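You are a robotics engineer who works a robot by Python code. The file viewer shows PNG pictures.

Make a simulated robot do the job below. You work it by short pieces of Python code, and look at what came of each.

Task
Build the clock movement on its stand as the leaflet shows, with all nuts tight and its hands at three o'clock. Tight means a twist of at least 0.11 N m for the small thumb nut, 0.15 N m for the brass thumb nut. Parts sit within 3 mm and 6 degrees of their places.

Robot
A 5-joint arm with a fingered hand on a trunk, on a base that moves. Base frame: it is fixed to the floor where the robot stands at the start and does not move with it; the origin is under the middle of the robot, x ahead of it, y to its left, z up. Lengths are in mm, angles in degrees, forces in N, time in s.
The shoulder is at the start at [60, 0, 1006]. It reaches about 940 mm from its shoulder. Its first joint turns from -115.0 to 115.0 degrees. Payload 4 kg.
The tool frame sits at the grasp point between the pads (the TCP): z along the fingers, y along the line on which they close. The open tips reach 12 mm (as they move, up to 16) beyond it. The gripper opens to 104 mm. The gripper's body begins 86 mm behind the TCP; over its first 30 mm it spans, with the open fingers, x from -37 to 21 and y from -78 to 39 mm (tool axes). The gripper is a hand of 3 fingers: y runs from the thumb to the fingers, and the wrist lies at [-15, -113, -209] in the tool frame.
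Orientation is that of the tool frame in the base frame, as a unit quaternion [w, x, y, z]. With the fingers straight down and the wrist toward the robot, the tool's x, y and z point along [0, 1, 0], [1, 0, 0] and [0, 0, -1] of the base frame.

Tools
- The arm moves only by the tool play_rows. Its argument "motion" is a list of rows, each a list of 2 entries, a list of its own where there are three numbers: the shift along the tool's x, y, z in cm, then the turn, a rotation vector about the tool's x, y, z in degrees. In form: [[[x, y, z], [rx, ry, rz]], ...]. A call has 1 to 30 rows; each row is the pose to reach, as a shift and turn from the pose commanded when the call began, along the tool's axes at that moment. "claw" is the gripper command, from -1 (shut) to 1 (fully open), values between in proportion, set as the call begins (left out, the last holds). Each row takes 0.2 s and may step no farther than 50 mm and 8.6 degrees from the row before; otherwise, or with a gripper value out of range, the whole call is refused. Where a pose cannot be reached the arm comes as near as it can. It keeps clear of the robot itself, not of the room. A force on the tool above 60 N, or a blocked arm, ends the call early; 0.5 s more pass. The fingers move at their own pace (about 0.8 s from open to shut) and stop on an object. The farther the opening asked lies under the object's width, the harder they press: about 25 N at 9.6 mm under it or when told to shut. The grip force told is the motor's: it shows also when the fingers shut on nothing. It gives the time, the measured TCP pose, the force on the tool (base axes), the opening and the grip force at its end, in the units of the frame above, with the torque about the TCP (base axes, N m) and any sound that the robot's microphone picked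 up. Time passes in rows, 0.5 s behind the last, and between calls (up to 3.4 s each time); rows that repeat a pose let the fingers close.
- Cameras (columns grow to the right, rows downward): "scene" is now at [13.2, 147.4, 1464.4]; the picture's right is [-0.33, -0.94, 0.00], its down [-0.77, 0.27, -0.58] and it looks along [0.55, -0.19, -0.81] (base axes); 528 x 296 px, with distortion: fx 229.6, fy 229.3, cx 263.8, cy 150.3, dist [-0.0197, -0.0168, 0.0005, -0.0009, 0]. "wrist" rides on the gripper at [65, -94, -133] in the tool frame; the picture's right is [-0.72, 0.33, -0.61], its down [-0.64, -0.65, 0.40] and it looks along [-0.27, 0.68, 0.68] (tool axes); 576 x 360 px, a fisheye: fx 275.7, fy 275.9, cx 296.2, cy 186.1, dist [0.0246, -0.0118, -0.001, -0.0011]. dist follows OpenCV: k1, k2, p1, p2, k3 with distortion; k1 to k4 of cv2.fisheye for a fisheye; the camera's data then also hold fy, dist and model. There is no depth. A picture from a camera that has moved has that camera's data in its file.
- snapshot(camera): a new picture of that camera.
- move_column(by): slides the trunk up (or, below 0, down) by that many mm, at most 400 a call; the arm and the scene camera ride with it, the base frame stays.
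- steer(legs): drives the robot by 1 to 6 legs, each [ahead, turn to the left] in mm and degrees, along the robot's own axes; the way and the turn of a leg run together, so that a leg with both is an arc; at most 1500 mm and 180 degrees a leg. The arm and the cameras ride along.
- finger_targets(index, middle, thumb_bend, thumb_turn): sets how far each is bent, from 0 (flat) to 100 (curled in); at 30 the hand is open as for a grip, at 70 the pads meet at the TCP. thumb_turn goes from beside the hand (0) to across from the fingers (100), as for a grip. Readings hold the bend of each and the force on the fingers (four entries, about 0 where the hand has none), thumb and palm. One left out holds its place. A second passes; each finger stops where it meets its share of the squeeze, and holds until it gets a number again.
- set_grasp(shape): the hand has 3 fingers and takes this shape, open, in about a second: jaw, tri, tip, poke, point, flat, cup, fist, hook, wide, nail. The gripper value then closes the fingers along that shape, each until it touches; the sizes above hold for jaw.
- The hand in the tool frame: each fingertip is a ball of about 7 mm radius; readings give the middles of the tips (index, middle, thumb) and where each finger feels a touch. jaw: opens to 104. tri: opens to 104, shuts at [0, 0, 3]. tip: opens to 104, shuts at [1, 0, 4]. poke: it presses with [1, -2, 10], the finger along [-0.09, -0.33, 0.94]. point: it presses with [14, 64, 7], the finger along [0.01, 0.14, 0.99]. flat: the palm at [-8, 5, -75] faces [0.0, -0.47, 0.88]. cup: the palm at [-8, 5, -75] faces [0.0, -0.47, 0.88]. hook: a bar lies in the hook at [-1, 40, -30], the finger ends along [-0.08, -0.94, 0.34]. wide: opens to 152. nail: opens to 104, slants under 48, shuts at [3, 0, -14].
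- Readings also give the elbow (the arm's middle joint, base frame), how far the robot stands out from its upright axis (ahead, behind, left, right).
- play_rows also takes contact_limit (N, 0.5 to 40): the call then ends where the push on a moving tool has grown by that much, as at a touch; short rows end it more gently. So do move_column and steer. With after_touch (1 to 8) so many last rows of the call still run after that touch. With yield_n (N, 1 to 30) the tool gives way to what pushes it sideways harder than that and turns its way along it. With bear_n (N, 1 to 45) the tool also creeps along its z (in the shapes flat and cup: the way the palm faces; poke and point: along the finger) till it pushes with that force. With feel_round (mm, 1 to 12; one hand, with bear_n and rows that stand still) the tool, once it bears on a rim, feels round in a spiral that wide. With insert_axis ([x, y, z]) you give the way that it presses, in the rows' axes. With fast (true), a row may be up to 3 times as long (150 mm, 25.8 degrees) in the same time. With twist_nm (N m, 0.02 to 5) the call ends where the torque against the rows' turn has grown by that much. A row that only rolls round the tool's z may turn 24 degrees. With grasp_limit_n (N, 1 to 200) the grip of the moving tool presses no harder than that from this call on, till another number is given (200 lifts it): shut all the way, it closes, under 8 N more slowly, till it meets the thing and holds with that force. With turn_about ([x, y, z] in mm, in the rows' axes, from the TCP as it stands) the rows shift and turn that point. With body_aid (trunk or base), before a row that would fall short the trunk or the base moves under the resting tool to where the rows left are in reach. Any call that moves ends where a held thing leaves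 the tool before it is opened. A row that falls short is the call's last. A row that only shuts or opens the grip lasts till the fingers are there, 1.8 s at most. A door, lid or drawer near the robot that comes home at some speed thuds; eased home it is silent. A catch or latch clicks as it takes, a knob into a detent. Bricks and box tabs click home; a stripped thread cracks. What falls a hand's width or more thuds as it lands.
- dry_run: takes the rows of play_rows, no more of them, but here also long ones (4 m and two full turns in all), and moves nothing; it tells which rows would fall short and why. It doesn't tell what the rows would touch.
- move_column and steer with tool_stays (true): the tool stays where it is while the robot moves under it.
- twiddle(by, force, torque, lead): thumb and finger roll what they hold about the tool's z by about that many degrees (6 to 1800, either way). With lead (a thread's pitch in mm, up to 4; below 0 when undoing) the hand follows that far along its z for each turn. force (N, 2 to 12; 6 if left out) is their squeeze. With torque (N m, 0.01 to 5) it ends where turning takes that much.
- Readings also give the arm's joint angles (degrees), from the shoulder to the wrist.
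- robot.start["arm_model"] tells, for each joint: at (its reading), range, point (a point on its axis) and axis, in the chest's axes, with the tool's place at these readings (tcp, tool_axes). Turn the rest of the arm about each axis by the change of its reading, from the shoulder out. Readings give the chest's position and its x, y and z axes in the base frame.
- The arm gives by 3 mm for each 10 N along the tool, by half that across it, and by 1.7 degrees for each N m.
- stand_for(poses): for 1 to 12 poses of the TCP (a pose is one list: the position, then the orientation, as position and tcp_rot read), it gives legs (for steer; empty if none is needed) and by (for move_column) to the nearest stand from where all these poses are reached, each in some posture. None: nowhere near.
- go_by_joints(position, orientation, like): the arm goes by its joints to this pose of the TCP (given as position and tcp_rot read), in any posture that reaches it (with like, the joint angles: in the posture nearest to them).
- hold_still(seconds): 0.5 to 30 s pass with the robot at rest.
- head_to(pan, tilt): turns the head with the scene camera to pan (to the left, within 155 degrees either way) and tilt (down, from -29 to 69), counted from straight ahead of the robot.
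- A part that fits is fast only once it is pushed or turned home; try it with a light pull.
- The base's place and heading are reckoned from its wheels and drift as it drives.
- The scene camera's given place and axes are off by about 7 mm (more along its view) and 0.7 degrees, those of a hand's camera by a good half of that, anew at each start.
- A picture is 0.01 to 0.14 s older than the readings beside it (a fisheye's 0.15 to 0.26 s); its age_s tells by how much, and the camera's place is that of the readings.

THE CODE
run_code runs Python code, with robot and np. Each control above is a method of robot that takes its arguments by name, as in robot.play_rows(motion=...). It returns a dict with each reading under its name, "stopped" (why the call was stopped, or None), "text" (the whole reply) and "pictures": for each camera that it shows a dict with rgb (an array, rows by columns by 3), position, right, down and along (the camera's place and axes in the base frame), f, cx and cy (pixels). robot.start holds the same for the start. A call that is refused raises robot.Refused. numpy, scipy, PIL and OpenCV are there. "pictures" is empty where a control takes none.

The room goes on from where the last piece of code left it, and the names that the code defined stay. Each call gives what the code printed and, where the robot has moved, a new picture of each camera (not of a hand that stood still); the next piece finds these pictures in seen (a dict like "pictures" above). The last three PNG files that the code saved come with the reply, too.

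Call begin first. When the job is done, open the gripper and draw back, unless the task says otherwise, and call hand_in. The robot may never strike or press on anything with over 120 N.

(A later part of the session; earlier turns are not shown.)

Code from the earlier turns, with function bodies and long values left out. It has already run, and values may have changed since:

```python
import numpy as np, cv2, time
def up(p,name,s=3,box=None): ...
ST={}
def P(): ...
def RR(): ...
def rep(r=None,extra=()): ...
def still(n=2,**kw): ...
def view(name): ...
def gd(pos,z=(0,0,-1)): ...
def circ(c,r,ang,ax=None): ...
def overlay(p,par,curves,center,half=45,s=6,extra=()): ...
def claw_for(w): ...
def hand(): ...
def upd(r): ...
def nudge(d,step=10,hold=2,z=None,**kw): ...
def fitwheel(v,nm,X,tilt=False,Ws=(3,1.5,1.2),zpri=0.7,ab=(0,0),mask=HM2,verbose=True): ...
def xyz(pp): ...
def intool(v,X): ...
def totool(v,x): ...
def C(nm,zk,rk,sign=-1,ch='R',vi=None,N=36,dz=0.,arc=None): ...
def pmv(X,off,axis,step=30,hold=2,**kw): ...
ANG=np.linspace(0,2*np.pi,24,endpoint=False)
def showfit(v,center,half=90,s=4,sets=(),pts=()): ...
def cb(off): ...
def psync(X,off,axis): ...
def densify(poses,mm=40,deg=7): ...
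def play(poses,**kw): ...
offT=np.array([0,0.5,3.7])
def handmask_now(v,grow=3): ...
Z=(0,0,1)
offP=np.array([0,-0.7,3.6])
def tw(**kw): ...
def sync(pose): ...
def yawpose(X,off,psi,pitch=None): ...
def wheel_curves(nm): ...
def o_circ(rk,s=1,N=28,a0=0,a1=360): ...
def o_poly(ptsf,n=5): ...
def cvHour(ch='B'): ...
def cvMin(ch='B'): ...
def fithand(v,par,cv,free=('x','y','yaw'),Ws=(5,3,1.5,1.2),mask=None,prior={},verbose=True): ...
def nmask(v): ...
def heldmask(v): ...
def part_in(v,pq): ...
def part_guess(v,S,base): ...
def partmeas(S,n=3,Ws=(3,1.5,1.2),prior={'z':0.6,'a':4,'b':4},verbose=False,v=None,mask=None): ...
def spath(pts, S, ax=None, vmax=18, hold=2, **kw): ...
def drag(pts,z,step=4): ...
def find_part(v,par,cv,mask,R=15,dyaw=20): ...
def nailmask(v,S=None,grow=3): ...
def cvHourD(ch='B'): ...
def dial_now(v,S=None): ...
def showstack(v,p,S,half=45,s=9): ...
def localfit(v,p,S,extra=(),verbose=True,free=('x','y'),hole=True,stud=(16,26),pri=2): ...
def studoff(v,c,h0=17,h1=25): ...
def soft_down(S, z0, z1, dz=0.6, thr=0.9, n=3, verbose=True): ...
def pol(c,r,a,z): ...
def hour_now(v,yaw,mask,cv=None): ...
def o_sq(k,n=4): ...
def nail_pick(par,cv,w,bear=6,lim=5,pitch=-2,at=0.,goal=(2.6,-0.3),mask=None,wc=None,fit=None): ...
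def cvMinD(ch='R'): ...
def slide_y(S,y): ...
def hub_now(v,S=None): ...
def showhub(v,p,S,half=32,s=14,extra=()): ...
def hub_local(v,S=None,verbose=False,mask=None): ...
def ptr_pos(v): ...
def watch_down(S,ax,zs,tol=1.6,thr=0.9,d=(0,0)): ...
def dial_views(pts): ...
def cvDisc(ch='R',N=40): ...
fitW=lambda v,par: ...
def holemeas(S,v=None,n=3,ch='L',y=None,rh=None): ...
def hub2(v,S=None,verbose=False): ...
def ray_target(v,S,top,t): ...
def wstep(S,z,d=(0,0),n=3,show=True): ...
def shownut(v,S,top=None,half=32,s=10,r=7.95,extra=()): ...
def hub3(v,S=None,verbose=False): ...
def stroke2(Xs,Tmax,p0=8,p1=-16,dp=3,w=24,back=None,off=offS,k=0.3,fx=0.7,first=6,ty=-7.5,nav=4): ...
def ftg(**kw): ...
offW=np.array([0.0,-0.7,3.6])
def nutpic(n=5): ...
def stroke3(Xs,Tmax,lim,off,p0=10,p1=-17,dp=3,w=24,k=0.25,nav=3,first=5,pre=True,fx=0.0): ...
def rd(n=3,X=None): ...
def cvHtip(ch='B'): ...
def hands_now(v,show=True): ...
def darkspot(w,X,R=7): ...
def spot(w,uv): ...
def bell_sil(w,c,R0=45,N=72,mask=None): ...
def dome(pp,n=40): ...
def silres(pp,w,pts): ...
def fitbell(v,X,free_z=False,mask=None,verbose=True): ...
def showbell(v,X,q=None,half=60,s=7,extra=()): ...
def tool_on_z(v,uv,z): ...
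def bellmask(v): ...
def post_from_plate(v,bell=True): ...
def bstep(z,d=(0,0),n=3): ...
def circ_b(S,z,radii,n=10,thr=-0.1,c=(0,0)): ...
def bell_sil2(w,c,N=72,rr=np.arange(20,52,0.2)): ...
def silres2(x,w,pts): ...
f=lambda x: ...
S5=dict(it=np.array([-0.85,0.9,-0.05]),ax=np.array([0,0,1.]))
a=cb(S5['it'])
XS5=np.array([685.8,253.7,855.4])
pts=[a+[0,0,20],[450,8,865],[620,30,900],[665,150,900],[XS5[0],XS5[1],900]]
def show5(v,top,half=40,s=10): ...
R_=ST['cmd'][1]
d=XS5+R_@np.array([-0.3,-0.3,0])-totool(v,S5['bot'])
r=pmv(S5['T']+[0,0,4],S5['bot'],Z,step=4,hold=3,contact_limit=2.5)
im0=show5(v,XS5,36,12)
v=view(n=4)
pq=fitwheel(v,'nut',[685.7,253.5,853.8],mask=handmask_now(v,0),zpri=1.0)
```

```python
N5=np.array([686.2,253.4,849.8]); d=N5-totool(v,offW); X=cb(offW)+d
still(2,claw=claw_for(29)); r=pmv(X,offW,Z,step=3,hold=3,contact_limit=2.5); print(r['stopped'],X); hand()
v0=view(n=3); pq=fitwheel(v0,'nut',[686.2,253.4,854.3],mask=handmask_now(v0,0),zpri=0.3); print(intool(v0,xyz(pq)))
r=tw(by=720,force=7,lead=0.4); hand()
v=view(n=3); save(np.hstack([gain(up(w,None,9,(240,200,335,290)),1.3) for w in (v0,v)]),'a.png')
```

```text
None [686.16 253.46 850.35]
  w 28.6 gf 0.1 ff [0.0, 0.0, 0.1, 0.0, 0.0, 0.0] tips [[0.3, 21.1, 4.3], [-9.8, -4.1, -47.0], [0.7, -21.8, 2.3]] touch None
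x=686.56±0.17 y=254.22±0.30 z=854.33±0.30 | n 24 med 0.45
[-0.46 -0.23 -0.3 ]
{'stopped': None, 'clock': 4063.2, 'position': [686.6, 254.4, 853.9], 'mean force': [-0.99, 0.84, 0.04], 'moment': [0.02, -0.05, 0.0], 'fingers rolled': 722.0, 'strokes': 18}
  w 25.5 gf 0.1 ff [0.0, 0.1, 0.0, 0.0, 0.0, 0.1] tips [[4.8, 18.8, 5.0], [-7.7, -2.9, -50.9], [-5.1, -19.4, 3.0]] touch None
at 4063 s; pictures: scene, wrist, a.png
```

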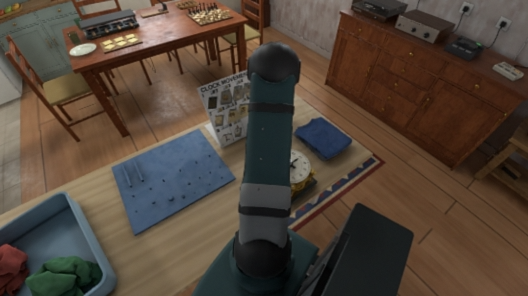

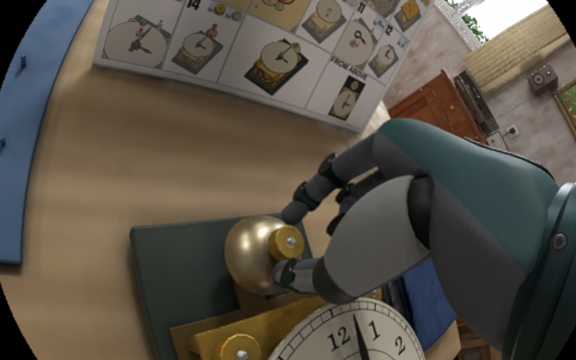

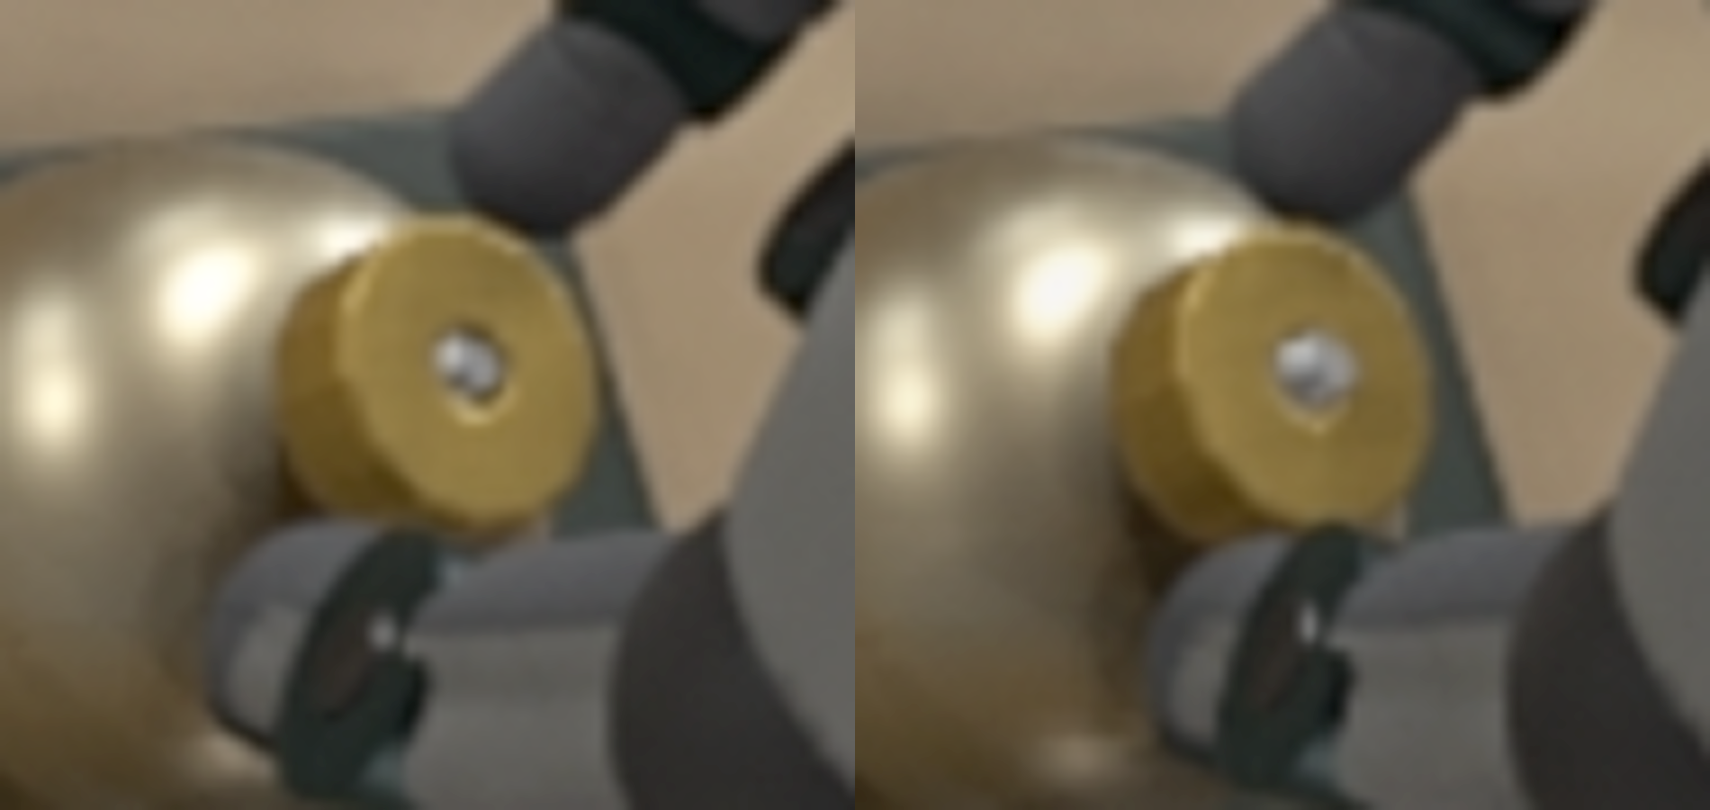

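```python
for i in range(3):
    r=upd(robot.twiddle(by=300,force=10,lead=0.4)); print(r['stopped'],r['fingers rolled'],r['strokes'],r['position'])
    if r['stopped']: break
hand(); v=view(n=3); save(np.hstack([gain(up(w,None,9,(240,200,335,290)),1.3) for w in (v0,v)]),'a.png')
```

```text
the wrist has no room to roll 131.0 4 [684.3, 255.2, 854.0]
  w 20.0 gf 8.9 ff [7.1, 0.0, 0.0, 0.1, 7.2, 0.0] tips [[0.2, 13.9, 4.0], [-9.2, -3.4, -58.5], [0.5, -16.0, 1.4]] touch [[0.0, 10.0, 3.3], None, [0.3, -11.2, 2.8]]
at 4080 s; pictures: scene, wrist, a.png
```

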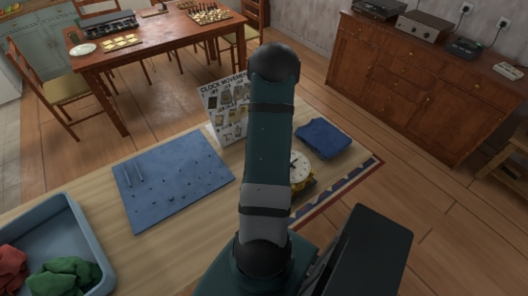

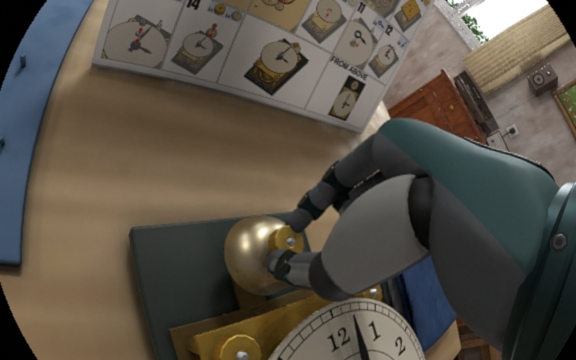

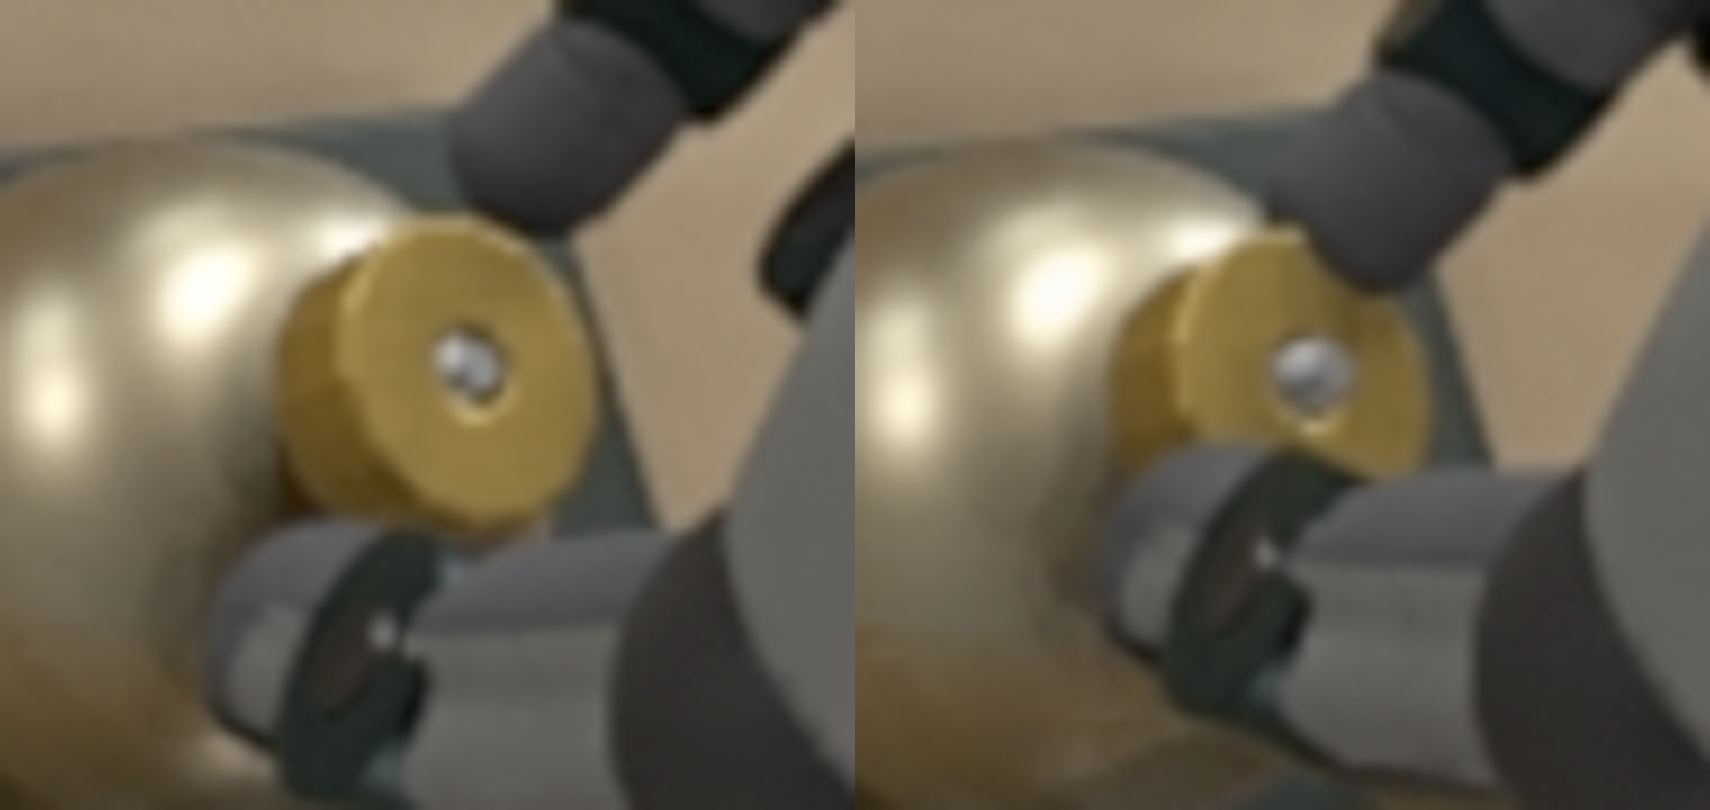

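```python
ST['cmd']=(P(),RR()); still(4,claw=claw_for(29),grasp_limit_n=200); hand()
psync([686.3,253.6,851],offW,Z); r=pmv([686.3,253.6,848.8],offW,Z,step=1.5,hold=3,contact_limit=2.5); hand()
v=view(n=3); pq=fitwheel(v,'nut',[686.3,253.6,852.4],mask=handmask_now(v,0),zpri=0.3); it=intool(v,xyz(pq)); print(it)
if np.hypot(it[0],it[1]+0.7)>0.6: nudge(totool(v,it)-totool(v,[0,-0.7,it[2]]),hold=3)
N5=cb(offW); print(N5)
for i in range(3):
    r=upd(robot.twiddle(by=120,force=11)); print(r['stopped'],r['fingers rolled'],r['strokes'],r['position'])
    if r['stopped']: break
hand(); v=view(n=3); save(np.hstack([gain(up(w,None,9,(240,200,335,290)),1.3) for w in (v0,v)]),'a.png')
```

```text
w 28.6 gf 0.1 ff [0.0, 0.1, 0.0, 0.1, 0.1, 0.1] tips [[-0.1, 21.8, 4.1], [-7.6, -4.5, -48.2], [-0.3, -22.9, 3.2]] touch None
  w 28.6 gf 0.1 ff [0.0, 0.0, 0.1, 0.1, 0.0, 0.1] tips [[-0.1, 21.8, 4.1], [-7.9, -4.2, -47.0], [-0.3, -22.9, 3.2]] touch None
x=686.58±0.16 y=252.35±0.28 z=852.41±0.30 | n 18 med 0.15
[ 0.69 -1.84 -0.26]
[686.8  252.36 848.8 ]
it turns too hard, or the strokes slip, at about 0.13 N m 49.0 2 [686.2, 252.7, 851.9]
  w 25.6 gf 0.0 ff [0.0, 0.0, 0.0, 0.0, 0.1, 0.0] tips [[0.0, 20.4, 3.8], [-8.3, -3.6, -49.9], [0.2, -18.6, 3.3]] touch None
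at 4092 s; pictures: scene, wrist, a.png
```

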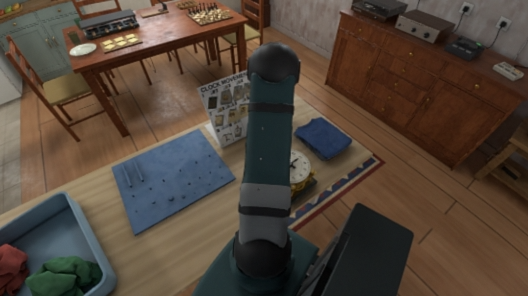

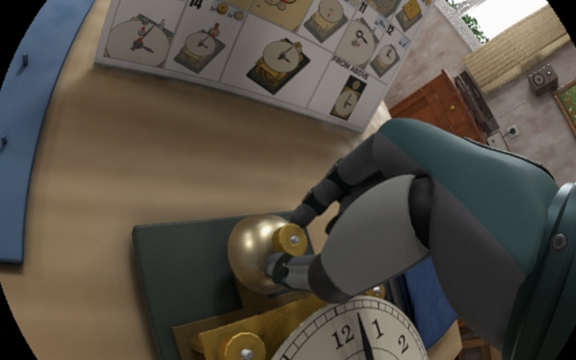

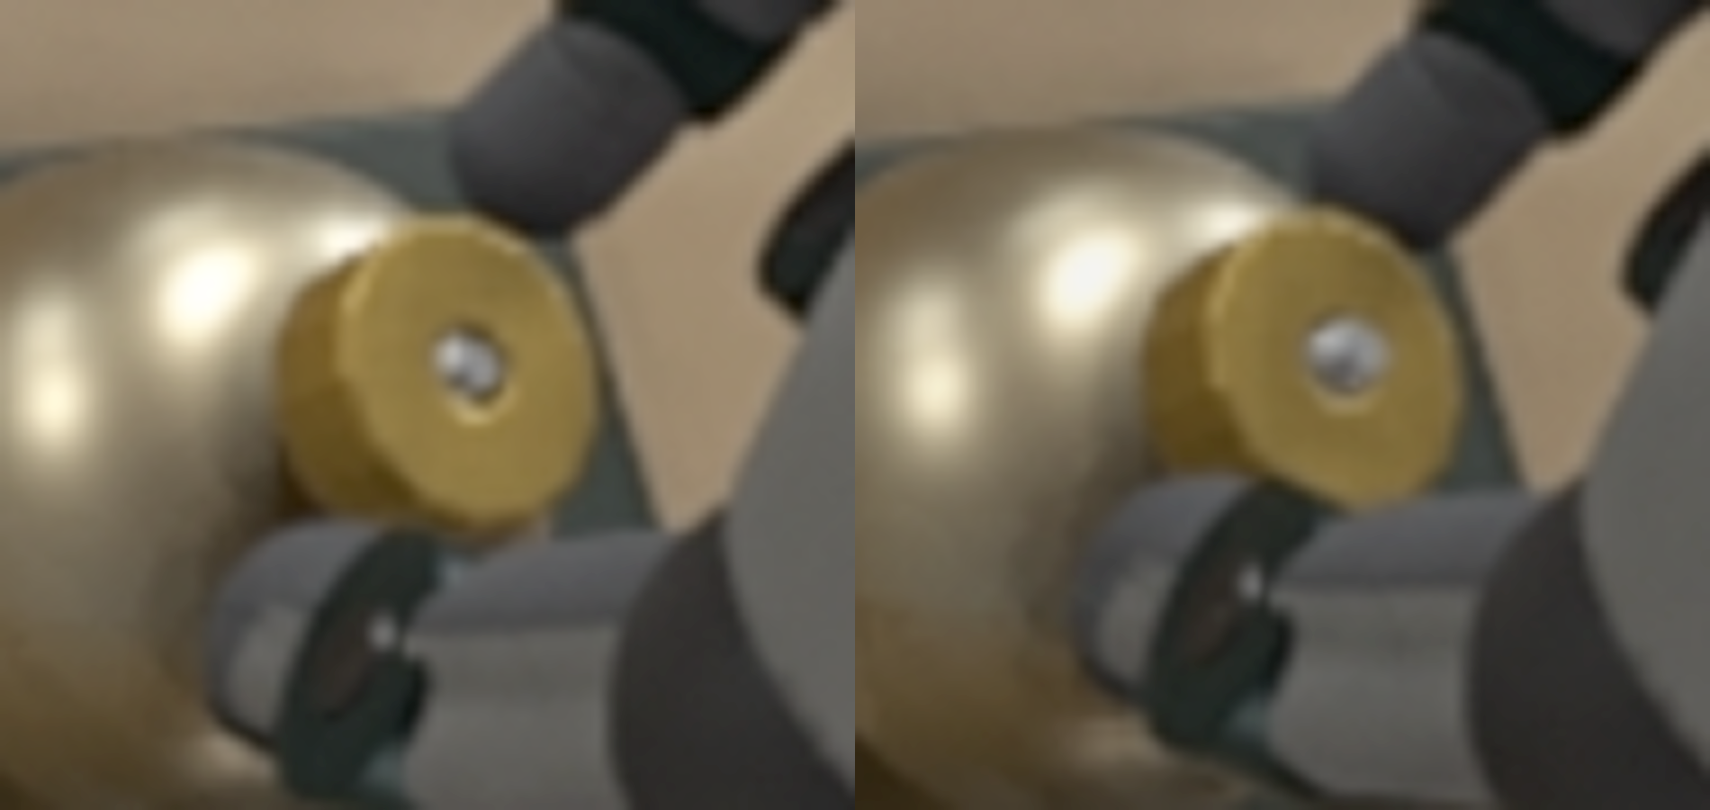

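```python
def stroke3(Xs,Tmax,lim,off,p0=10,p1=-17,dp=3,w=24,k=0.25,nav=3,first=5,pre=True,fx=0.0,gap=15):
    Xs=np.array(Xs,float); X=Xs.copy(); hist=[0.]
    if pre:
        still(3,claw=claw_for(w)); ps=densify([ST['cmd'],yawpose(Xs+[0,0,1],off,p0)],mm=5,deg=5)+[yawpose(Xs,off,p0)]*3; r=play(ps,contact_limit=4)
        if r['stopped']: rep(); return None
    still(7,claw=-1,grasp_limit_n=lim); T,Ft,t=rd(2,Xs)
    psi=p0; step=first
    while psi-step>=p1:
        ex=ST['cmd'][1][:,0].copy(); ex[2]=0; X[:]=Xs+ex*np.clip((X-Xs)@ex+np.clip(k*(Ft[0]-fx),-.8,.8),-2.5,2.5)
        ps=[yawpose(X,off,p) for p in np.linspace(psi,psi-step,int(np.ceil(step/3))+1)[1:]]; psi-=step; step=dp
        r=play(ps+ps[-1:],contact_limit=6); print(' psi',psi,end=''); T,Ft,t=rd(nav,Xs); hist.append(T)
        if r['stopped'] or np.linalg.norm(Ft)>8 or t[0,1]-t[2,1]<gap or T>Tmax or T<max(hist)-0.06: break
    still(3,claw=claw_for(w)); return max(hist),psi
ST['cmd']=(P(),RR()); still(3,claw=claw_for(30)); N5=np.array([686.4,253.0,848.5]); psync(N5+[0,0,1],offW,Z)
res=stroke3(N5,0.19,16,offW,p0=11,p1=-13,w=30,nav=3,gap=22); print(res)
v=view(n=3); save(gain(up(v,None,5,(160,170,420,360)),1.3),'a.png')
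```

```text
Tz -0.070 Ft [0.3 1.5 0.1] ff [14.6, 0.0, 13.5] gf 16.0 tips [1.5, 12.7, 4.7, 1.2, -15.4, 3.0]
 psi 6   Tz 0.011 Ft [-1.1  1.9 -0.2] ff [16.1, 0.1, 13.2] gf 16.6 tips [1.5, 12.7, 4.7, 0.6, -15.5, 1.2]
 psi 3   Tz 0.051 Ft [-0.5  1.1 -0.6] ff [14.9, 0.0, 12.6] gf 16.2 tips [1.5, 12.7, 4.7, 2.6, -16.0, 3.5]
 psi 0   Tz 0.095 Ft [-1.   0.3  0.2] ff [14.8, 0.0, 13.5] gf 15.6 tips [3.5, 13.2, 3.9, 1.9, -14.4, 3.1]
 psi -3   Tz 0.133 Ft [3.2 1.6 0.2] ff [17.2, 0.1, 14.0] gf 15.7 tips [3.5, 13.2, 3.9, 2.8, -15.2, 3.0]
 psi -6   Tz 0.150 Ft [1.9 0.4 0.3] ff [16.6, 0.0, 13.3] gf 16.0 tips [0.4, 12.8, 3.7, 2.7, -14.2, 2.9]
 psi -9   Tz 0.073 Ft [2.9 1.1 0.2] ff [14.7, 0.1, 12.8] gf 16.0 tips [3.0, 11.9, 3.6, 2.7, -14.2, 2.9]
(np.float64(0.15029333333333336), -9)
at 4115 s; pictures: scene, wrist, a.png
```

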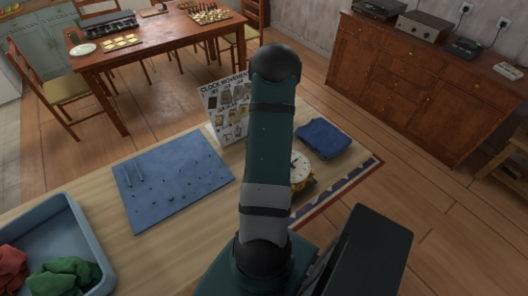

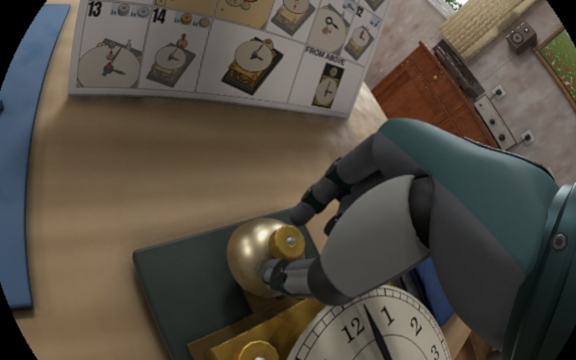

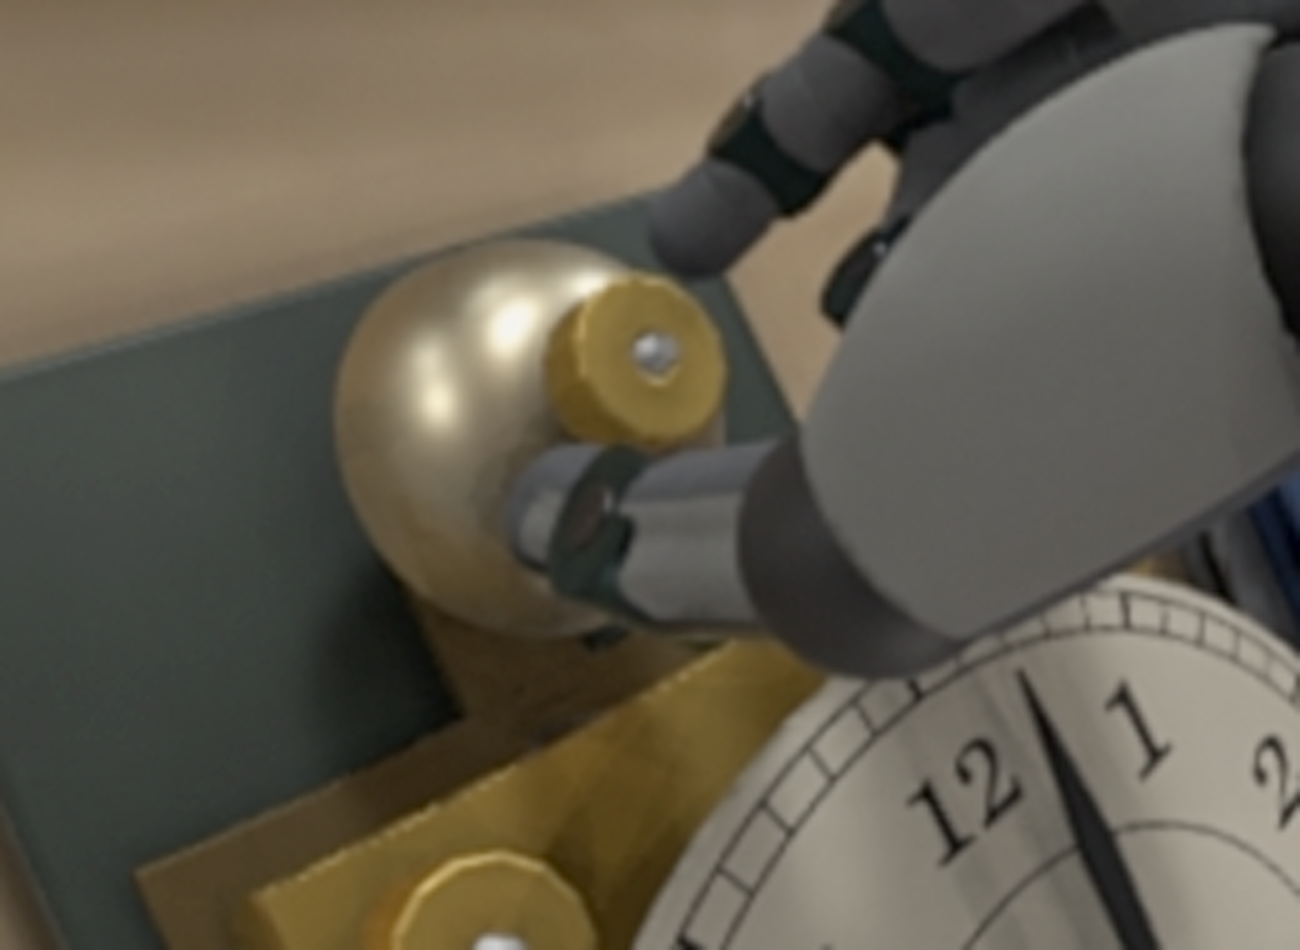

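```python
res=stroke3(N5,0.19,19,offW,p0=11,p1=-13,w=30,nav=3,gap=22,fx=0.5); print(res)
print([ (k,ST[k]) for k in ST if 'sound' in k.lower() or 'hear' in k.lower()])
v=view(n=3); save(gain(up(v,None,5,(160,170,420,360)),1.3),'a.png')
```

```text
Tz 0.051 Ft [ 3.7  2.2 -0.5] ff [17.9, 0.0, 14.0] gf 18.4 tips [1.1, 12.6, 4.3, 1.5, -14.3, 2.3]
 psi 6   Tz 0.074 Ft [ 3.5  2.9 -0.3] ff [19.0, 0.0, 14.2] gf 18.7 tips [1.5, 11.7, 3.8, 0.8, -15.4, 2.0]
 psi 3   Tz 0.119 Ft [ 3.2  0.6 -0.4] ff [17.5, 0.0, 14.6] gf 19.0 tips [1.5, 11.7, 3.8, 2.4, -14.9, 1.9]
 psi 0   Tz 0.153 Ft [ 3.   0.  -0.2] ff [17.6, 0.0, 15.4] gf 19.0 tips [1.5, 11.7, 3.8, 0.7, -15.2, 2.1]
 psi -3   Tz 0.163 Ft [3.6 1.9 0.2] ff [18.9, 0.1, 14.6] gf 18.8 tips [1.5, 11.7, 3.8, 0.7, -15.2, 2.1]
 psi -6   Tz 0.088 Ft [4.5 2.8 0.2] ff [14.2, 0.0, 11.1] gf 18.5 tips [4.1, 8.1, 3.7, 10.1, 3.5, -3.3]
(np.float64(0.1626183333333332), -6)
[]
at 4134 s; pictures: scene, wrist, a.png
```

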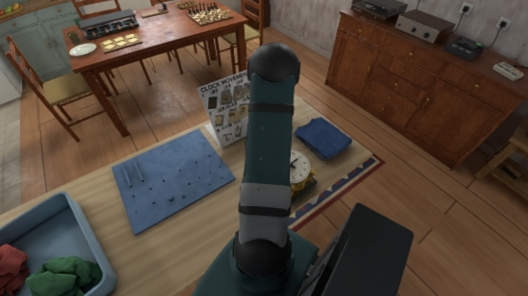

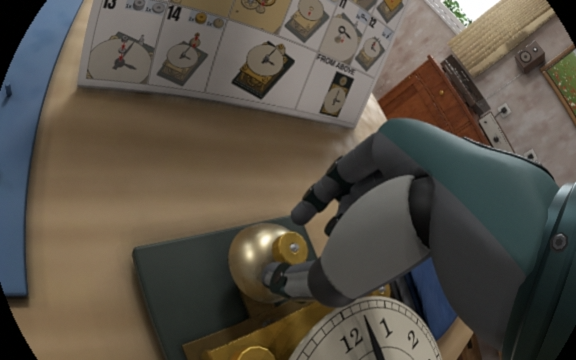

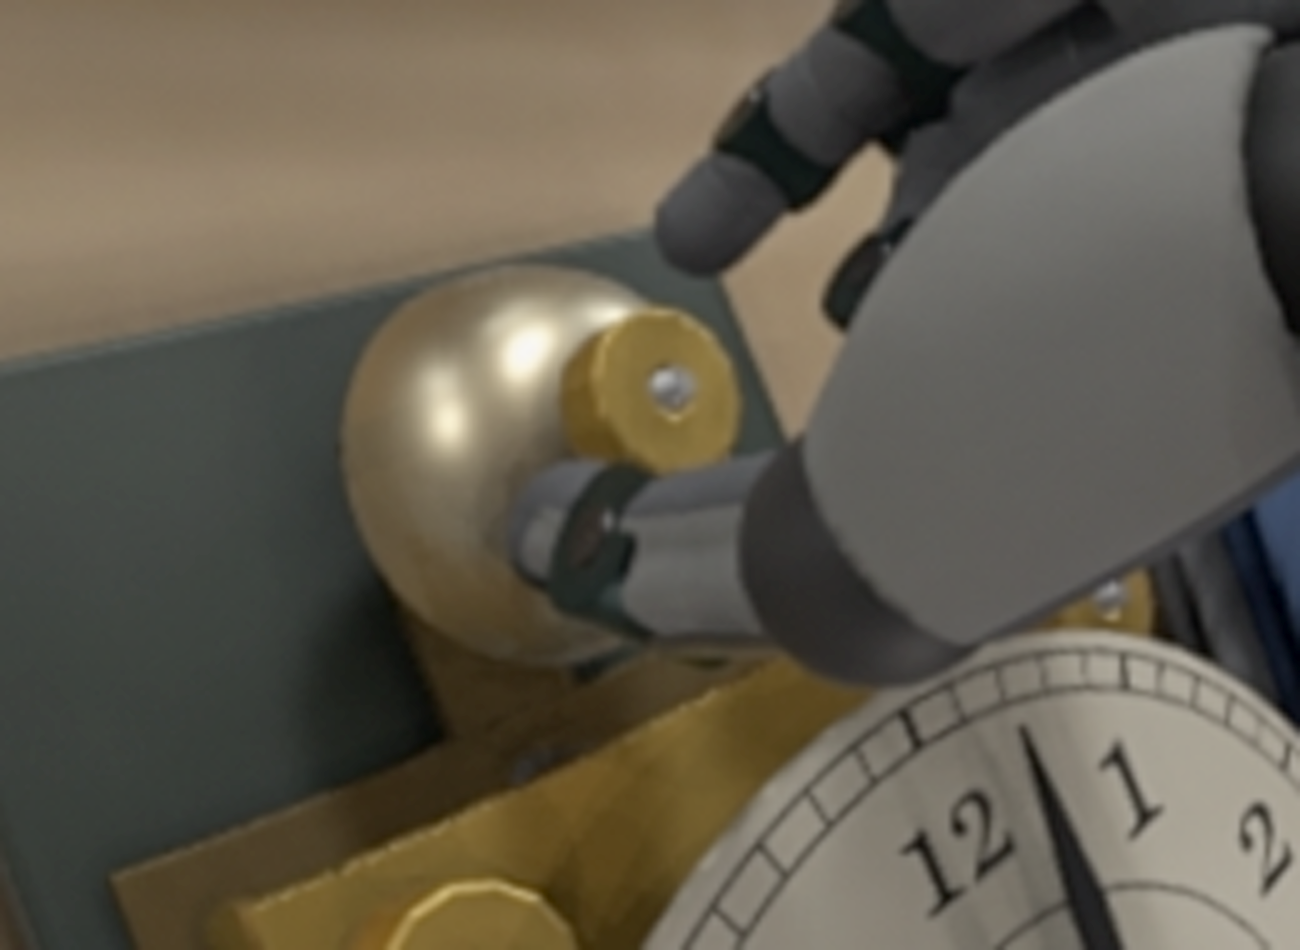

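```python
r=play([yawpose(N5+[0,0,dz],offW,-6+min(6,max(0,dz-10)/3)) for dz in(3,7,12,20,28,32,32)],contact_limit=4); print(r['stopped'])
upd(robot.set_grasp(shape='tri')); still(9,claw=claw_for(29),grasp_limit_n=200); psync(N5+[0,0,26],offT,Z); still(3)
v=view(n=4); pq=fitwheel(v,'nut',[686.3,253.4,852.4],mask=handmask_now(v,0),Ws=(5,3,1.5,1.2),zpri=0.3); hand()
save(overlay(v,pq,wheel_curves('nut'),xyz(pq),70,7),'a.png')
```

```text
None
x=686.26±0.19 y=253.25±0.25 z=852.39±0.30 | n 17 med 0.15
  w 27.3 gf 0.0 ff [0.0, 0.0, 0.0, 0.0, 0.0, 0.1] tips [[7.6, 21.7, 4.0], [-9.0, 21.2, 3.2], [0.3, -21.7, 3.1]] touch None
at 4142 s; pictures: scene, wrist, a.png
```

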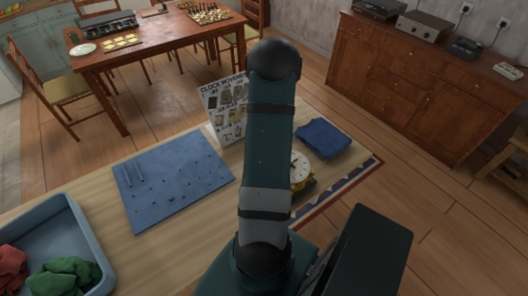

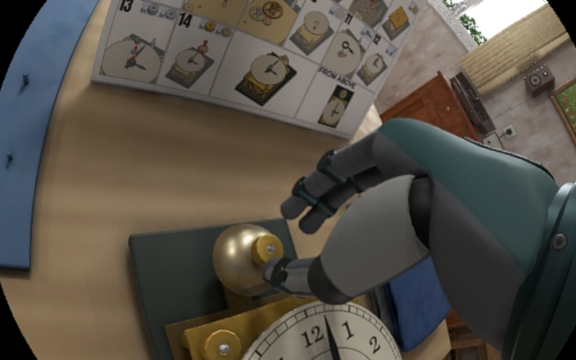

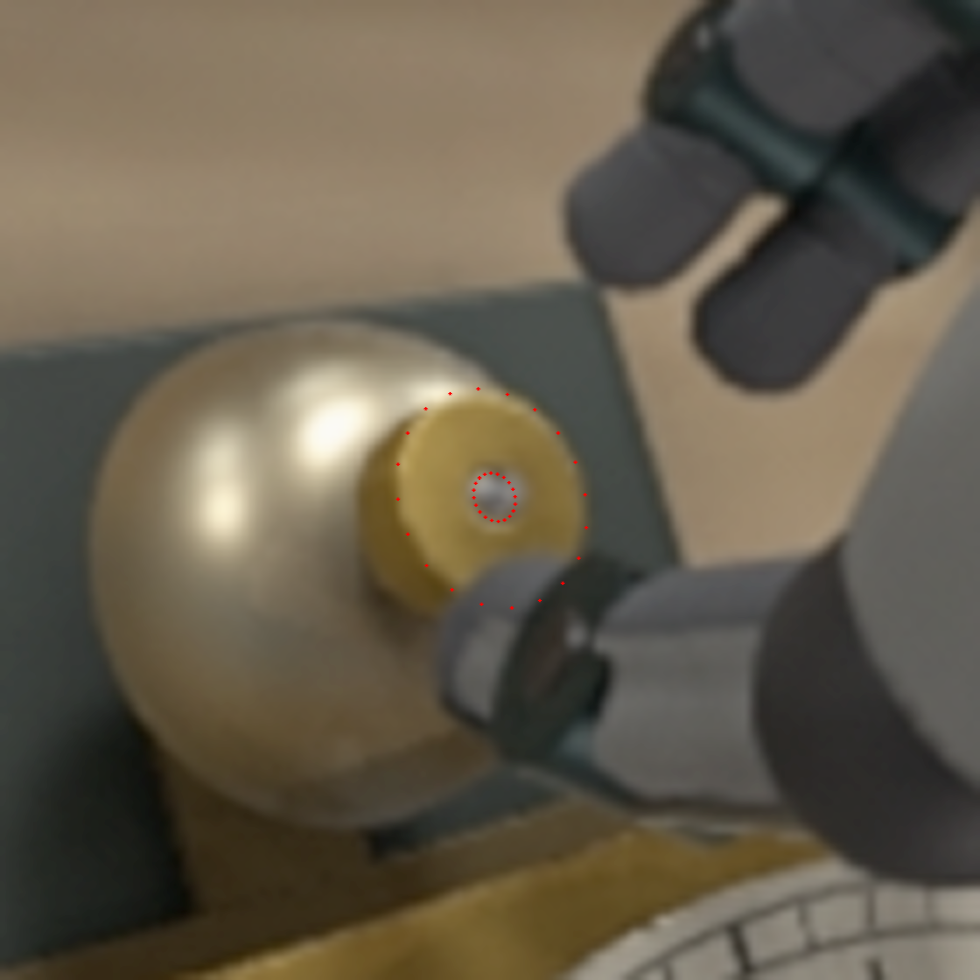

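```python
N5=np.array([686.3,253.25,847.5]); still(2,claw=claw_for(31))
ps=densify([ST['cmd'],yawpose(N5+[0,0,16],offT,8)],mm=8,deg=4); play(ps); sync(ps[-1])
r=play([yawpose(N5+[0,0,dz],offT,8) for dz in(11,7,4,2,1,0,0,0)],contact_limit=3); print(r['stopped']); hand()
v=view(n=3); pq=fitwheel(v,'nut',[686.3,253.3,852.4],mask=handmask_now(v,0),zpri=0.3); print(intool(v,xyz(pq)-[0,0,4.9]))
res=stroke2(N5,0.2,p0=8,p1=-17,w=30,off=offT,fx=1.0,ty=-10.5,nav=3); print(res)
v=view(n=3); save(gain(up(v,None,5,(160,170,420,360)),1.3),'a.png')
```

```text
None
  w 29.2 gf 0.1 ff [0.1, 0.1, 0.0, 0.1, 0.0, 0.1] tips [[8.1, 22.4, 3.5], [-9.7, 22.2, 3.4], [0.1, -22.6, 3.3]] touch None
x=686.67±0.20 y=253.56±0.39 z=852.41±0.30 | n 10 med 0.31
[0.03 0.18 3.95]
grip 25.2 T [-0.01  0.06 -0.03] [-1.2  0.2 -0.1] tcp z 851.7 [  9.9  12.4   4.1  -8.   12.1   2.7   0.4 -14.    3.4] [13.4, 13.3, 0.0, 0.0, 21.7, 0.0] [[7.0, 9.2, 5.3], [-5.5, 8.6, 3.1], [0.1, -10.3, 2.7]]
   2:-0.019(2.5,0.3) -1:0.056(0.8,0.3) -4:0.120(1.1,0.3) -7:0.147(2.2,0.3) -10:0.116(4.1,0.6) -13:0.164(4.3,0.6) -15:0.110(-0.4,0.1)
  tips [  7.4  11.1   4.3  -8.3  13.    3.3  -2.1 -13.7   2.4] [16.2, 16.2, 0.1, 0.1, 23.1, 0.0]
(np.float64(0.16383212499999994), -14.8, array([685.14, 252.27, 847.5 ]))
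at 4167 s; pictures: scene, wrist, a.png
```

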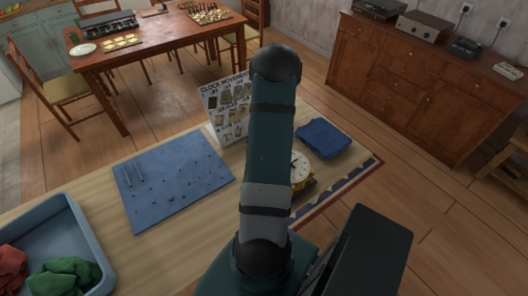

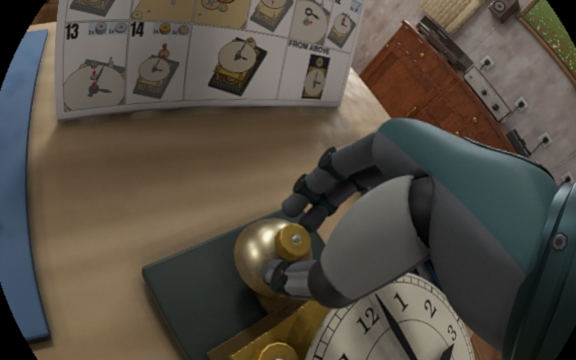

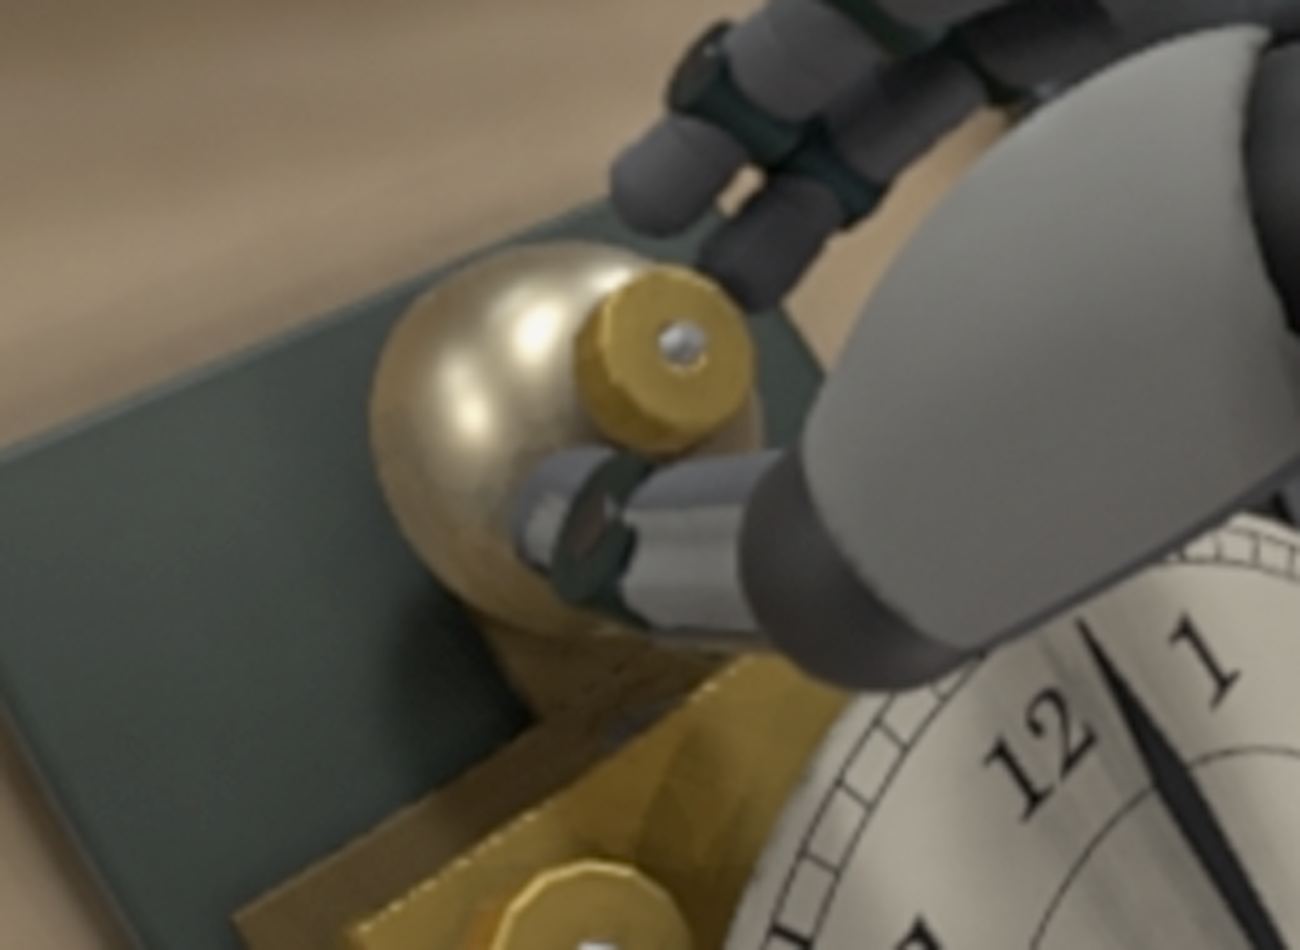

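```python
back=res[1]
for i in range(3):
    res=stroke2(N5,0.195,p0=9,p1=-17,w=30,off=offT,fx=1.0,ty=-10.5,nav=3,back=back,first=7)
    if res is None: break
    back=res[1]; print(round(res[0],3))
    if res[0]>0.185: break
v=view(n=3); save(gain(up(v,None,5,(160,170,420,360)),1.3),'a.png')
```

```text
grip 24.8 T [ 0.01  0.06 -0.05] [-2.  -0.7  0.2] tcp z 851.2 [  9.5  12.7   4.3  -9.3  12.1   2.9   1.1 -14.3   2.1] [11.8, 10.4, 0.0, 0.0, 18.1, 0.0] [[6.0, 10.2, 3.6], [-5.9, 9.2, 2.6], [-0.8, -8.9, 2.1]]
   2:0.001(3.8,0.4) -1:0.042(3.2,0.5) -4:0.061(-1.4,0.4) -7:0.110(-2.1,0.3) -10:0.145(1.8,0.1) -13:0.127(2.9,0.4) -16:0.161(2.4,0.6)
  tips [  9.1  12.4   3.7  -8.5  12.6   2.7   1.2 -13.6   1.9] [12.4, 14.3, 0.0, 0.0, 21.2, 0.0]
0.161
grip 25.3 T [-0.04  0.01 -0.04] [ 2.  -3.7 -0. ] tcp z 850.1 [ 10.   10.9   2.7  -9.6  13.6   3.8   0.6 -11.9   1.6] [8.3, 9.1, 0.1, 0.0, 21.1, 0.0] [[7.5, 8.4, 2.5], [-6.5, 10.5, 3.1], [-0.9, -8.1, 3.4]]
   2:0.086(6.4,-0.2) -1:-0.018(2.8,0.1) -4:0.079(3.0,-0.1) -7:0.107(2.6,0.1) -10:0.158(1.7,-0.3) -12:0.136(4.6,-0.1) -15:0.183(4.8,0.0) -17:0.155(4.3,-0.2)
  tips [  7.6   9.3   3.1  -8.8  14.8   1.8   0.  -12.8   3.4] [17.4, 19.1, 0.0, 0.0, 23.5, 0.0]
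0.183
grip 25.0 T [-0.02  0.04  0.06] [ 2.3  3.3 -0.2] tcp z 851.0 [  9.1  11.6   3.9  -9.3  12.    3.9  -0.6 -14.1   3.3] [11.9, 10.7, 0.0, 0.0, 22.5, 0.1] [[6.5, 8.9, 4.6], [-6.1, 9.7, 3.3], [1.5, -10.1, 1.8]]
   2:0.024(2.3,0.3) -1:0.075(4.8,0.3) -4:0.006(5.4,-0.0) -7:-0.005(4.1,-0.0) -10:0.035(5.7,0.2) -13:0.072(7.8,0.1) -16:0.123(7.2,-0.1)
  tips [  6.4   9.3   3.9 -10.3  12.5   3.2  -1.6 -13.7   1.5] [21.8, 19.7, 0.1, 0.0, 21.8, 0.1]
0.123
at 4239 s; pictures: scene, wrist, a.png
```

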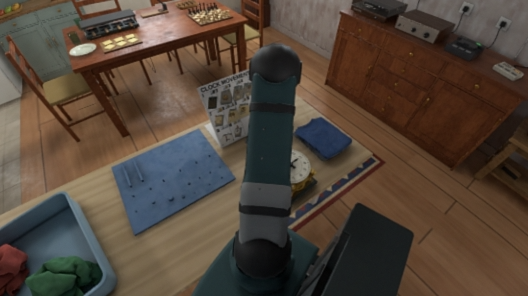

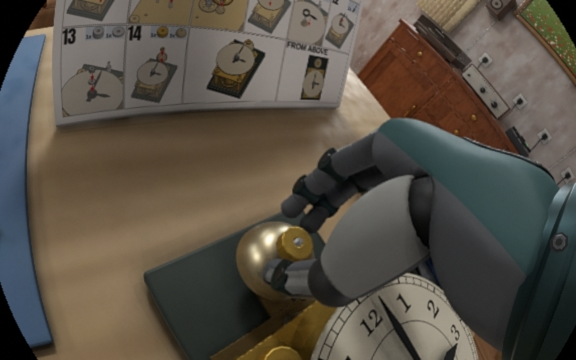

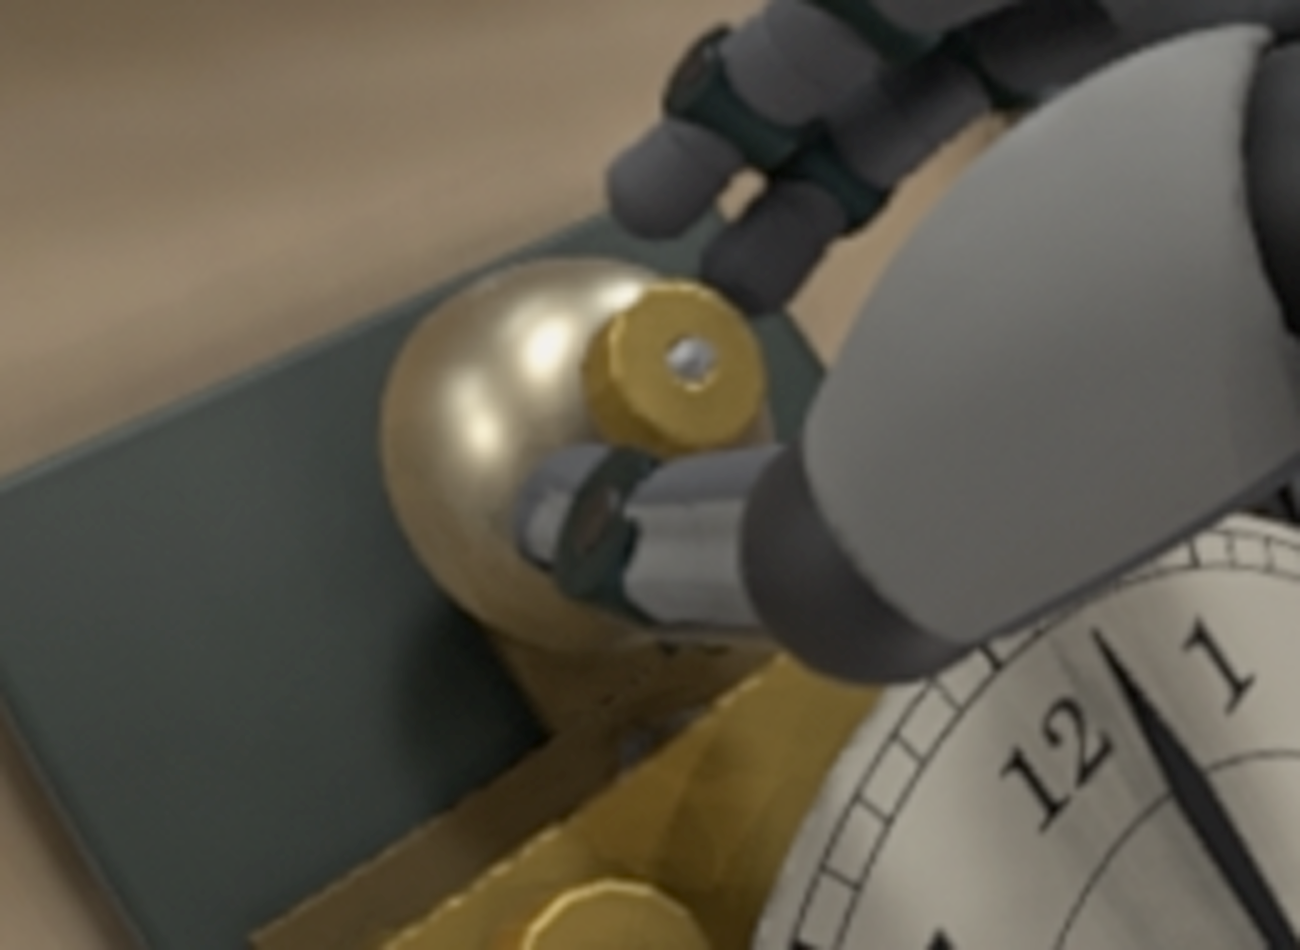

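```python
offU=np.array([0.2,0.5,3.7])
res=stroke2(N5,0.2,p0=11,p1=-19,w=30,off=offU,k=0.0,ty=-10.5,nav=3,back=back,first=9); back=res[1]; print(round(res[0],3))
if res[0]<0.185:
    res=stroke2(N5,0.2,p0=11,p1=-19,w=30,off=offU+[0.8,0,0],k=0.0,ty=-10.5,nav=3,back=back,first=9); back=res[1]; print(round(res[0],3))
v=view(n=3); save(gain(up(v,None,5,(160,170,420,360)),1.3),'a.png')
```

```text
grip 25.2 T [-0.02  0.07  0.06] [ 2.5  2.  -0.1] tcp z 851.0 [  8.3  10.9   3.3  -8.7  13.2   4.3  -1.  -15.    2. ] [10.8, 11.3, 0.0, 0.1, 21.7, 0.0] [[6.3, 8.1, 3.5], [-7.0, 10.1, 2.7], [0.3, -10.2, 2.0]]
   2:0.041(-0.9,0.0) BAD [  9.    9.2   4.7  -9.7  12.9   2.9   6.  -13.4   1.9][0.8 0.5 0. ]
  tips [  9.    9.2   4.7  -9.7  12.9   2.9   6.  -13.4   1.9] [12.1, 16.4, 0.0, 0.0, 19.7, 0.1]
0.041
grip 24.9 T [-0.04  0.02 -0.01] [ 4.5  1.7 -0.2] tcp z 850.5 [  8.7  14.    2.9  -8.5  12.3   3.9  -0.9 -12.6   1.6] [13.3, 12.8, 0.1, 0.0, 23.1, 0.1] [[6.0, 11.4, 3.9], [-5.6, 10.5, 2.1], [1.0, -9.3, 2.4]]
   2:0.162(-2.7,-0.2) 0:0.040(3.5,-0.1) BAD [  8.2  11.8   2.7  -8.9  13.5   3.9   6.8 -11.3   1.9][-0.7 -3.8 -0.1]
  tips [  8.2  11.8   2.7  -8.9  13.5   3.9   6.8 -11.3   1.9] [11.8, 14.6, 0.0, 0.1, 21.7, 0.1]
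0.162
at 4259 s; pictures: scene, wrist, a.png
```

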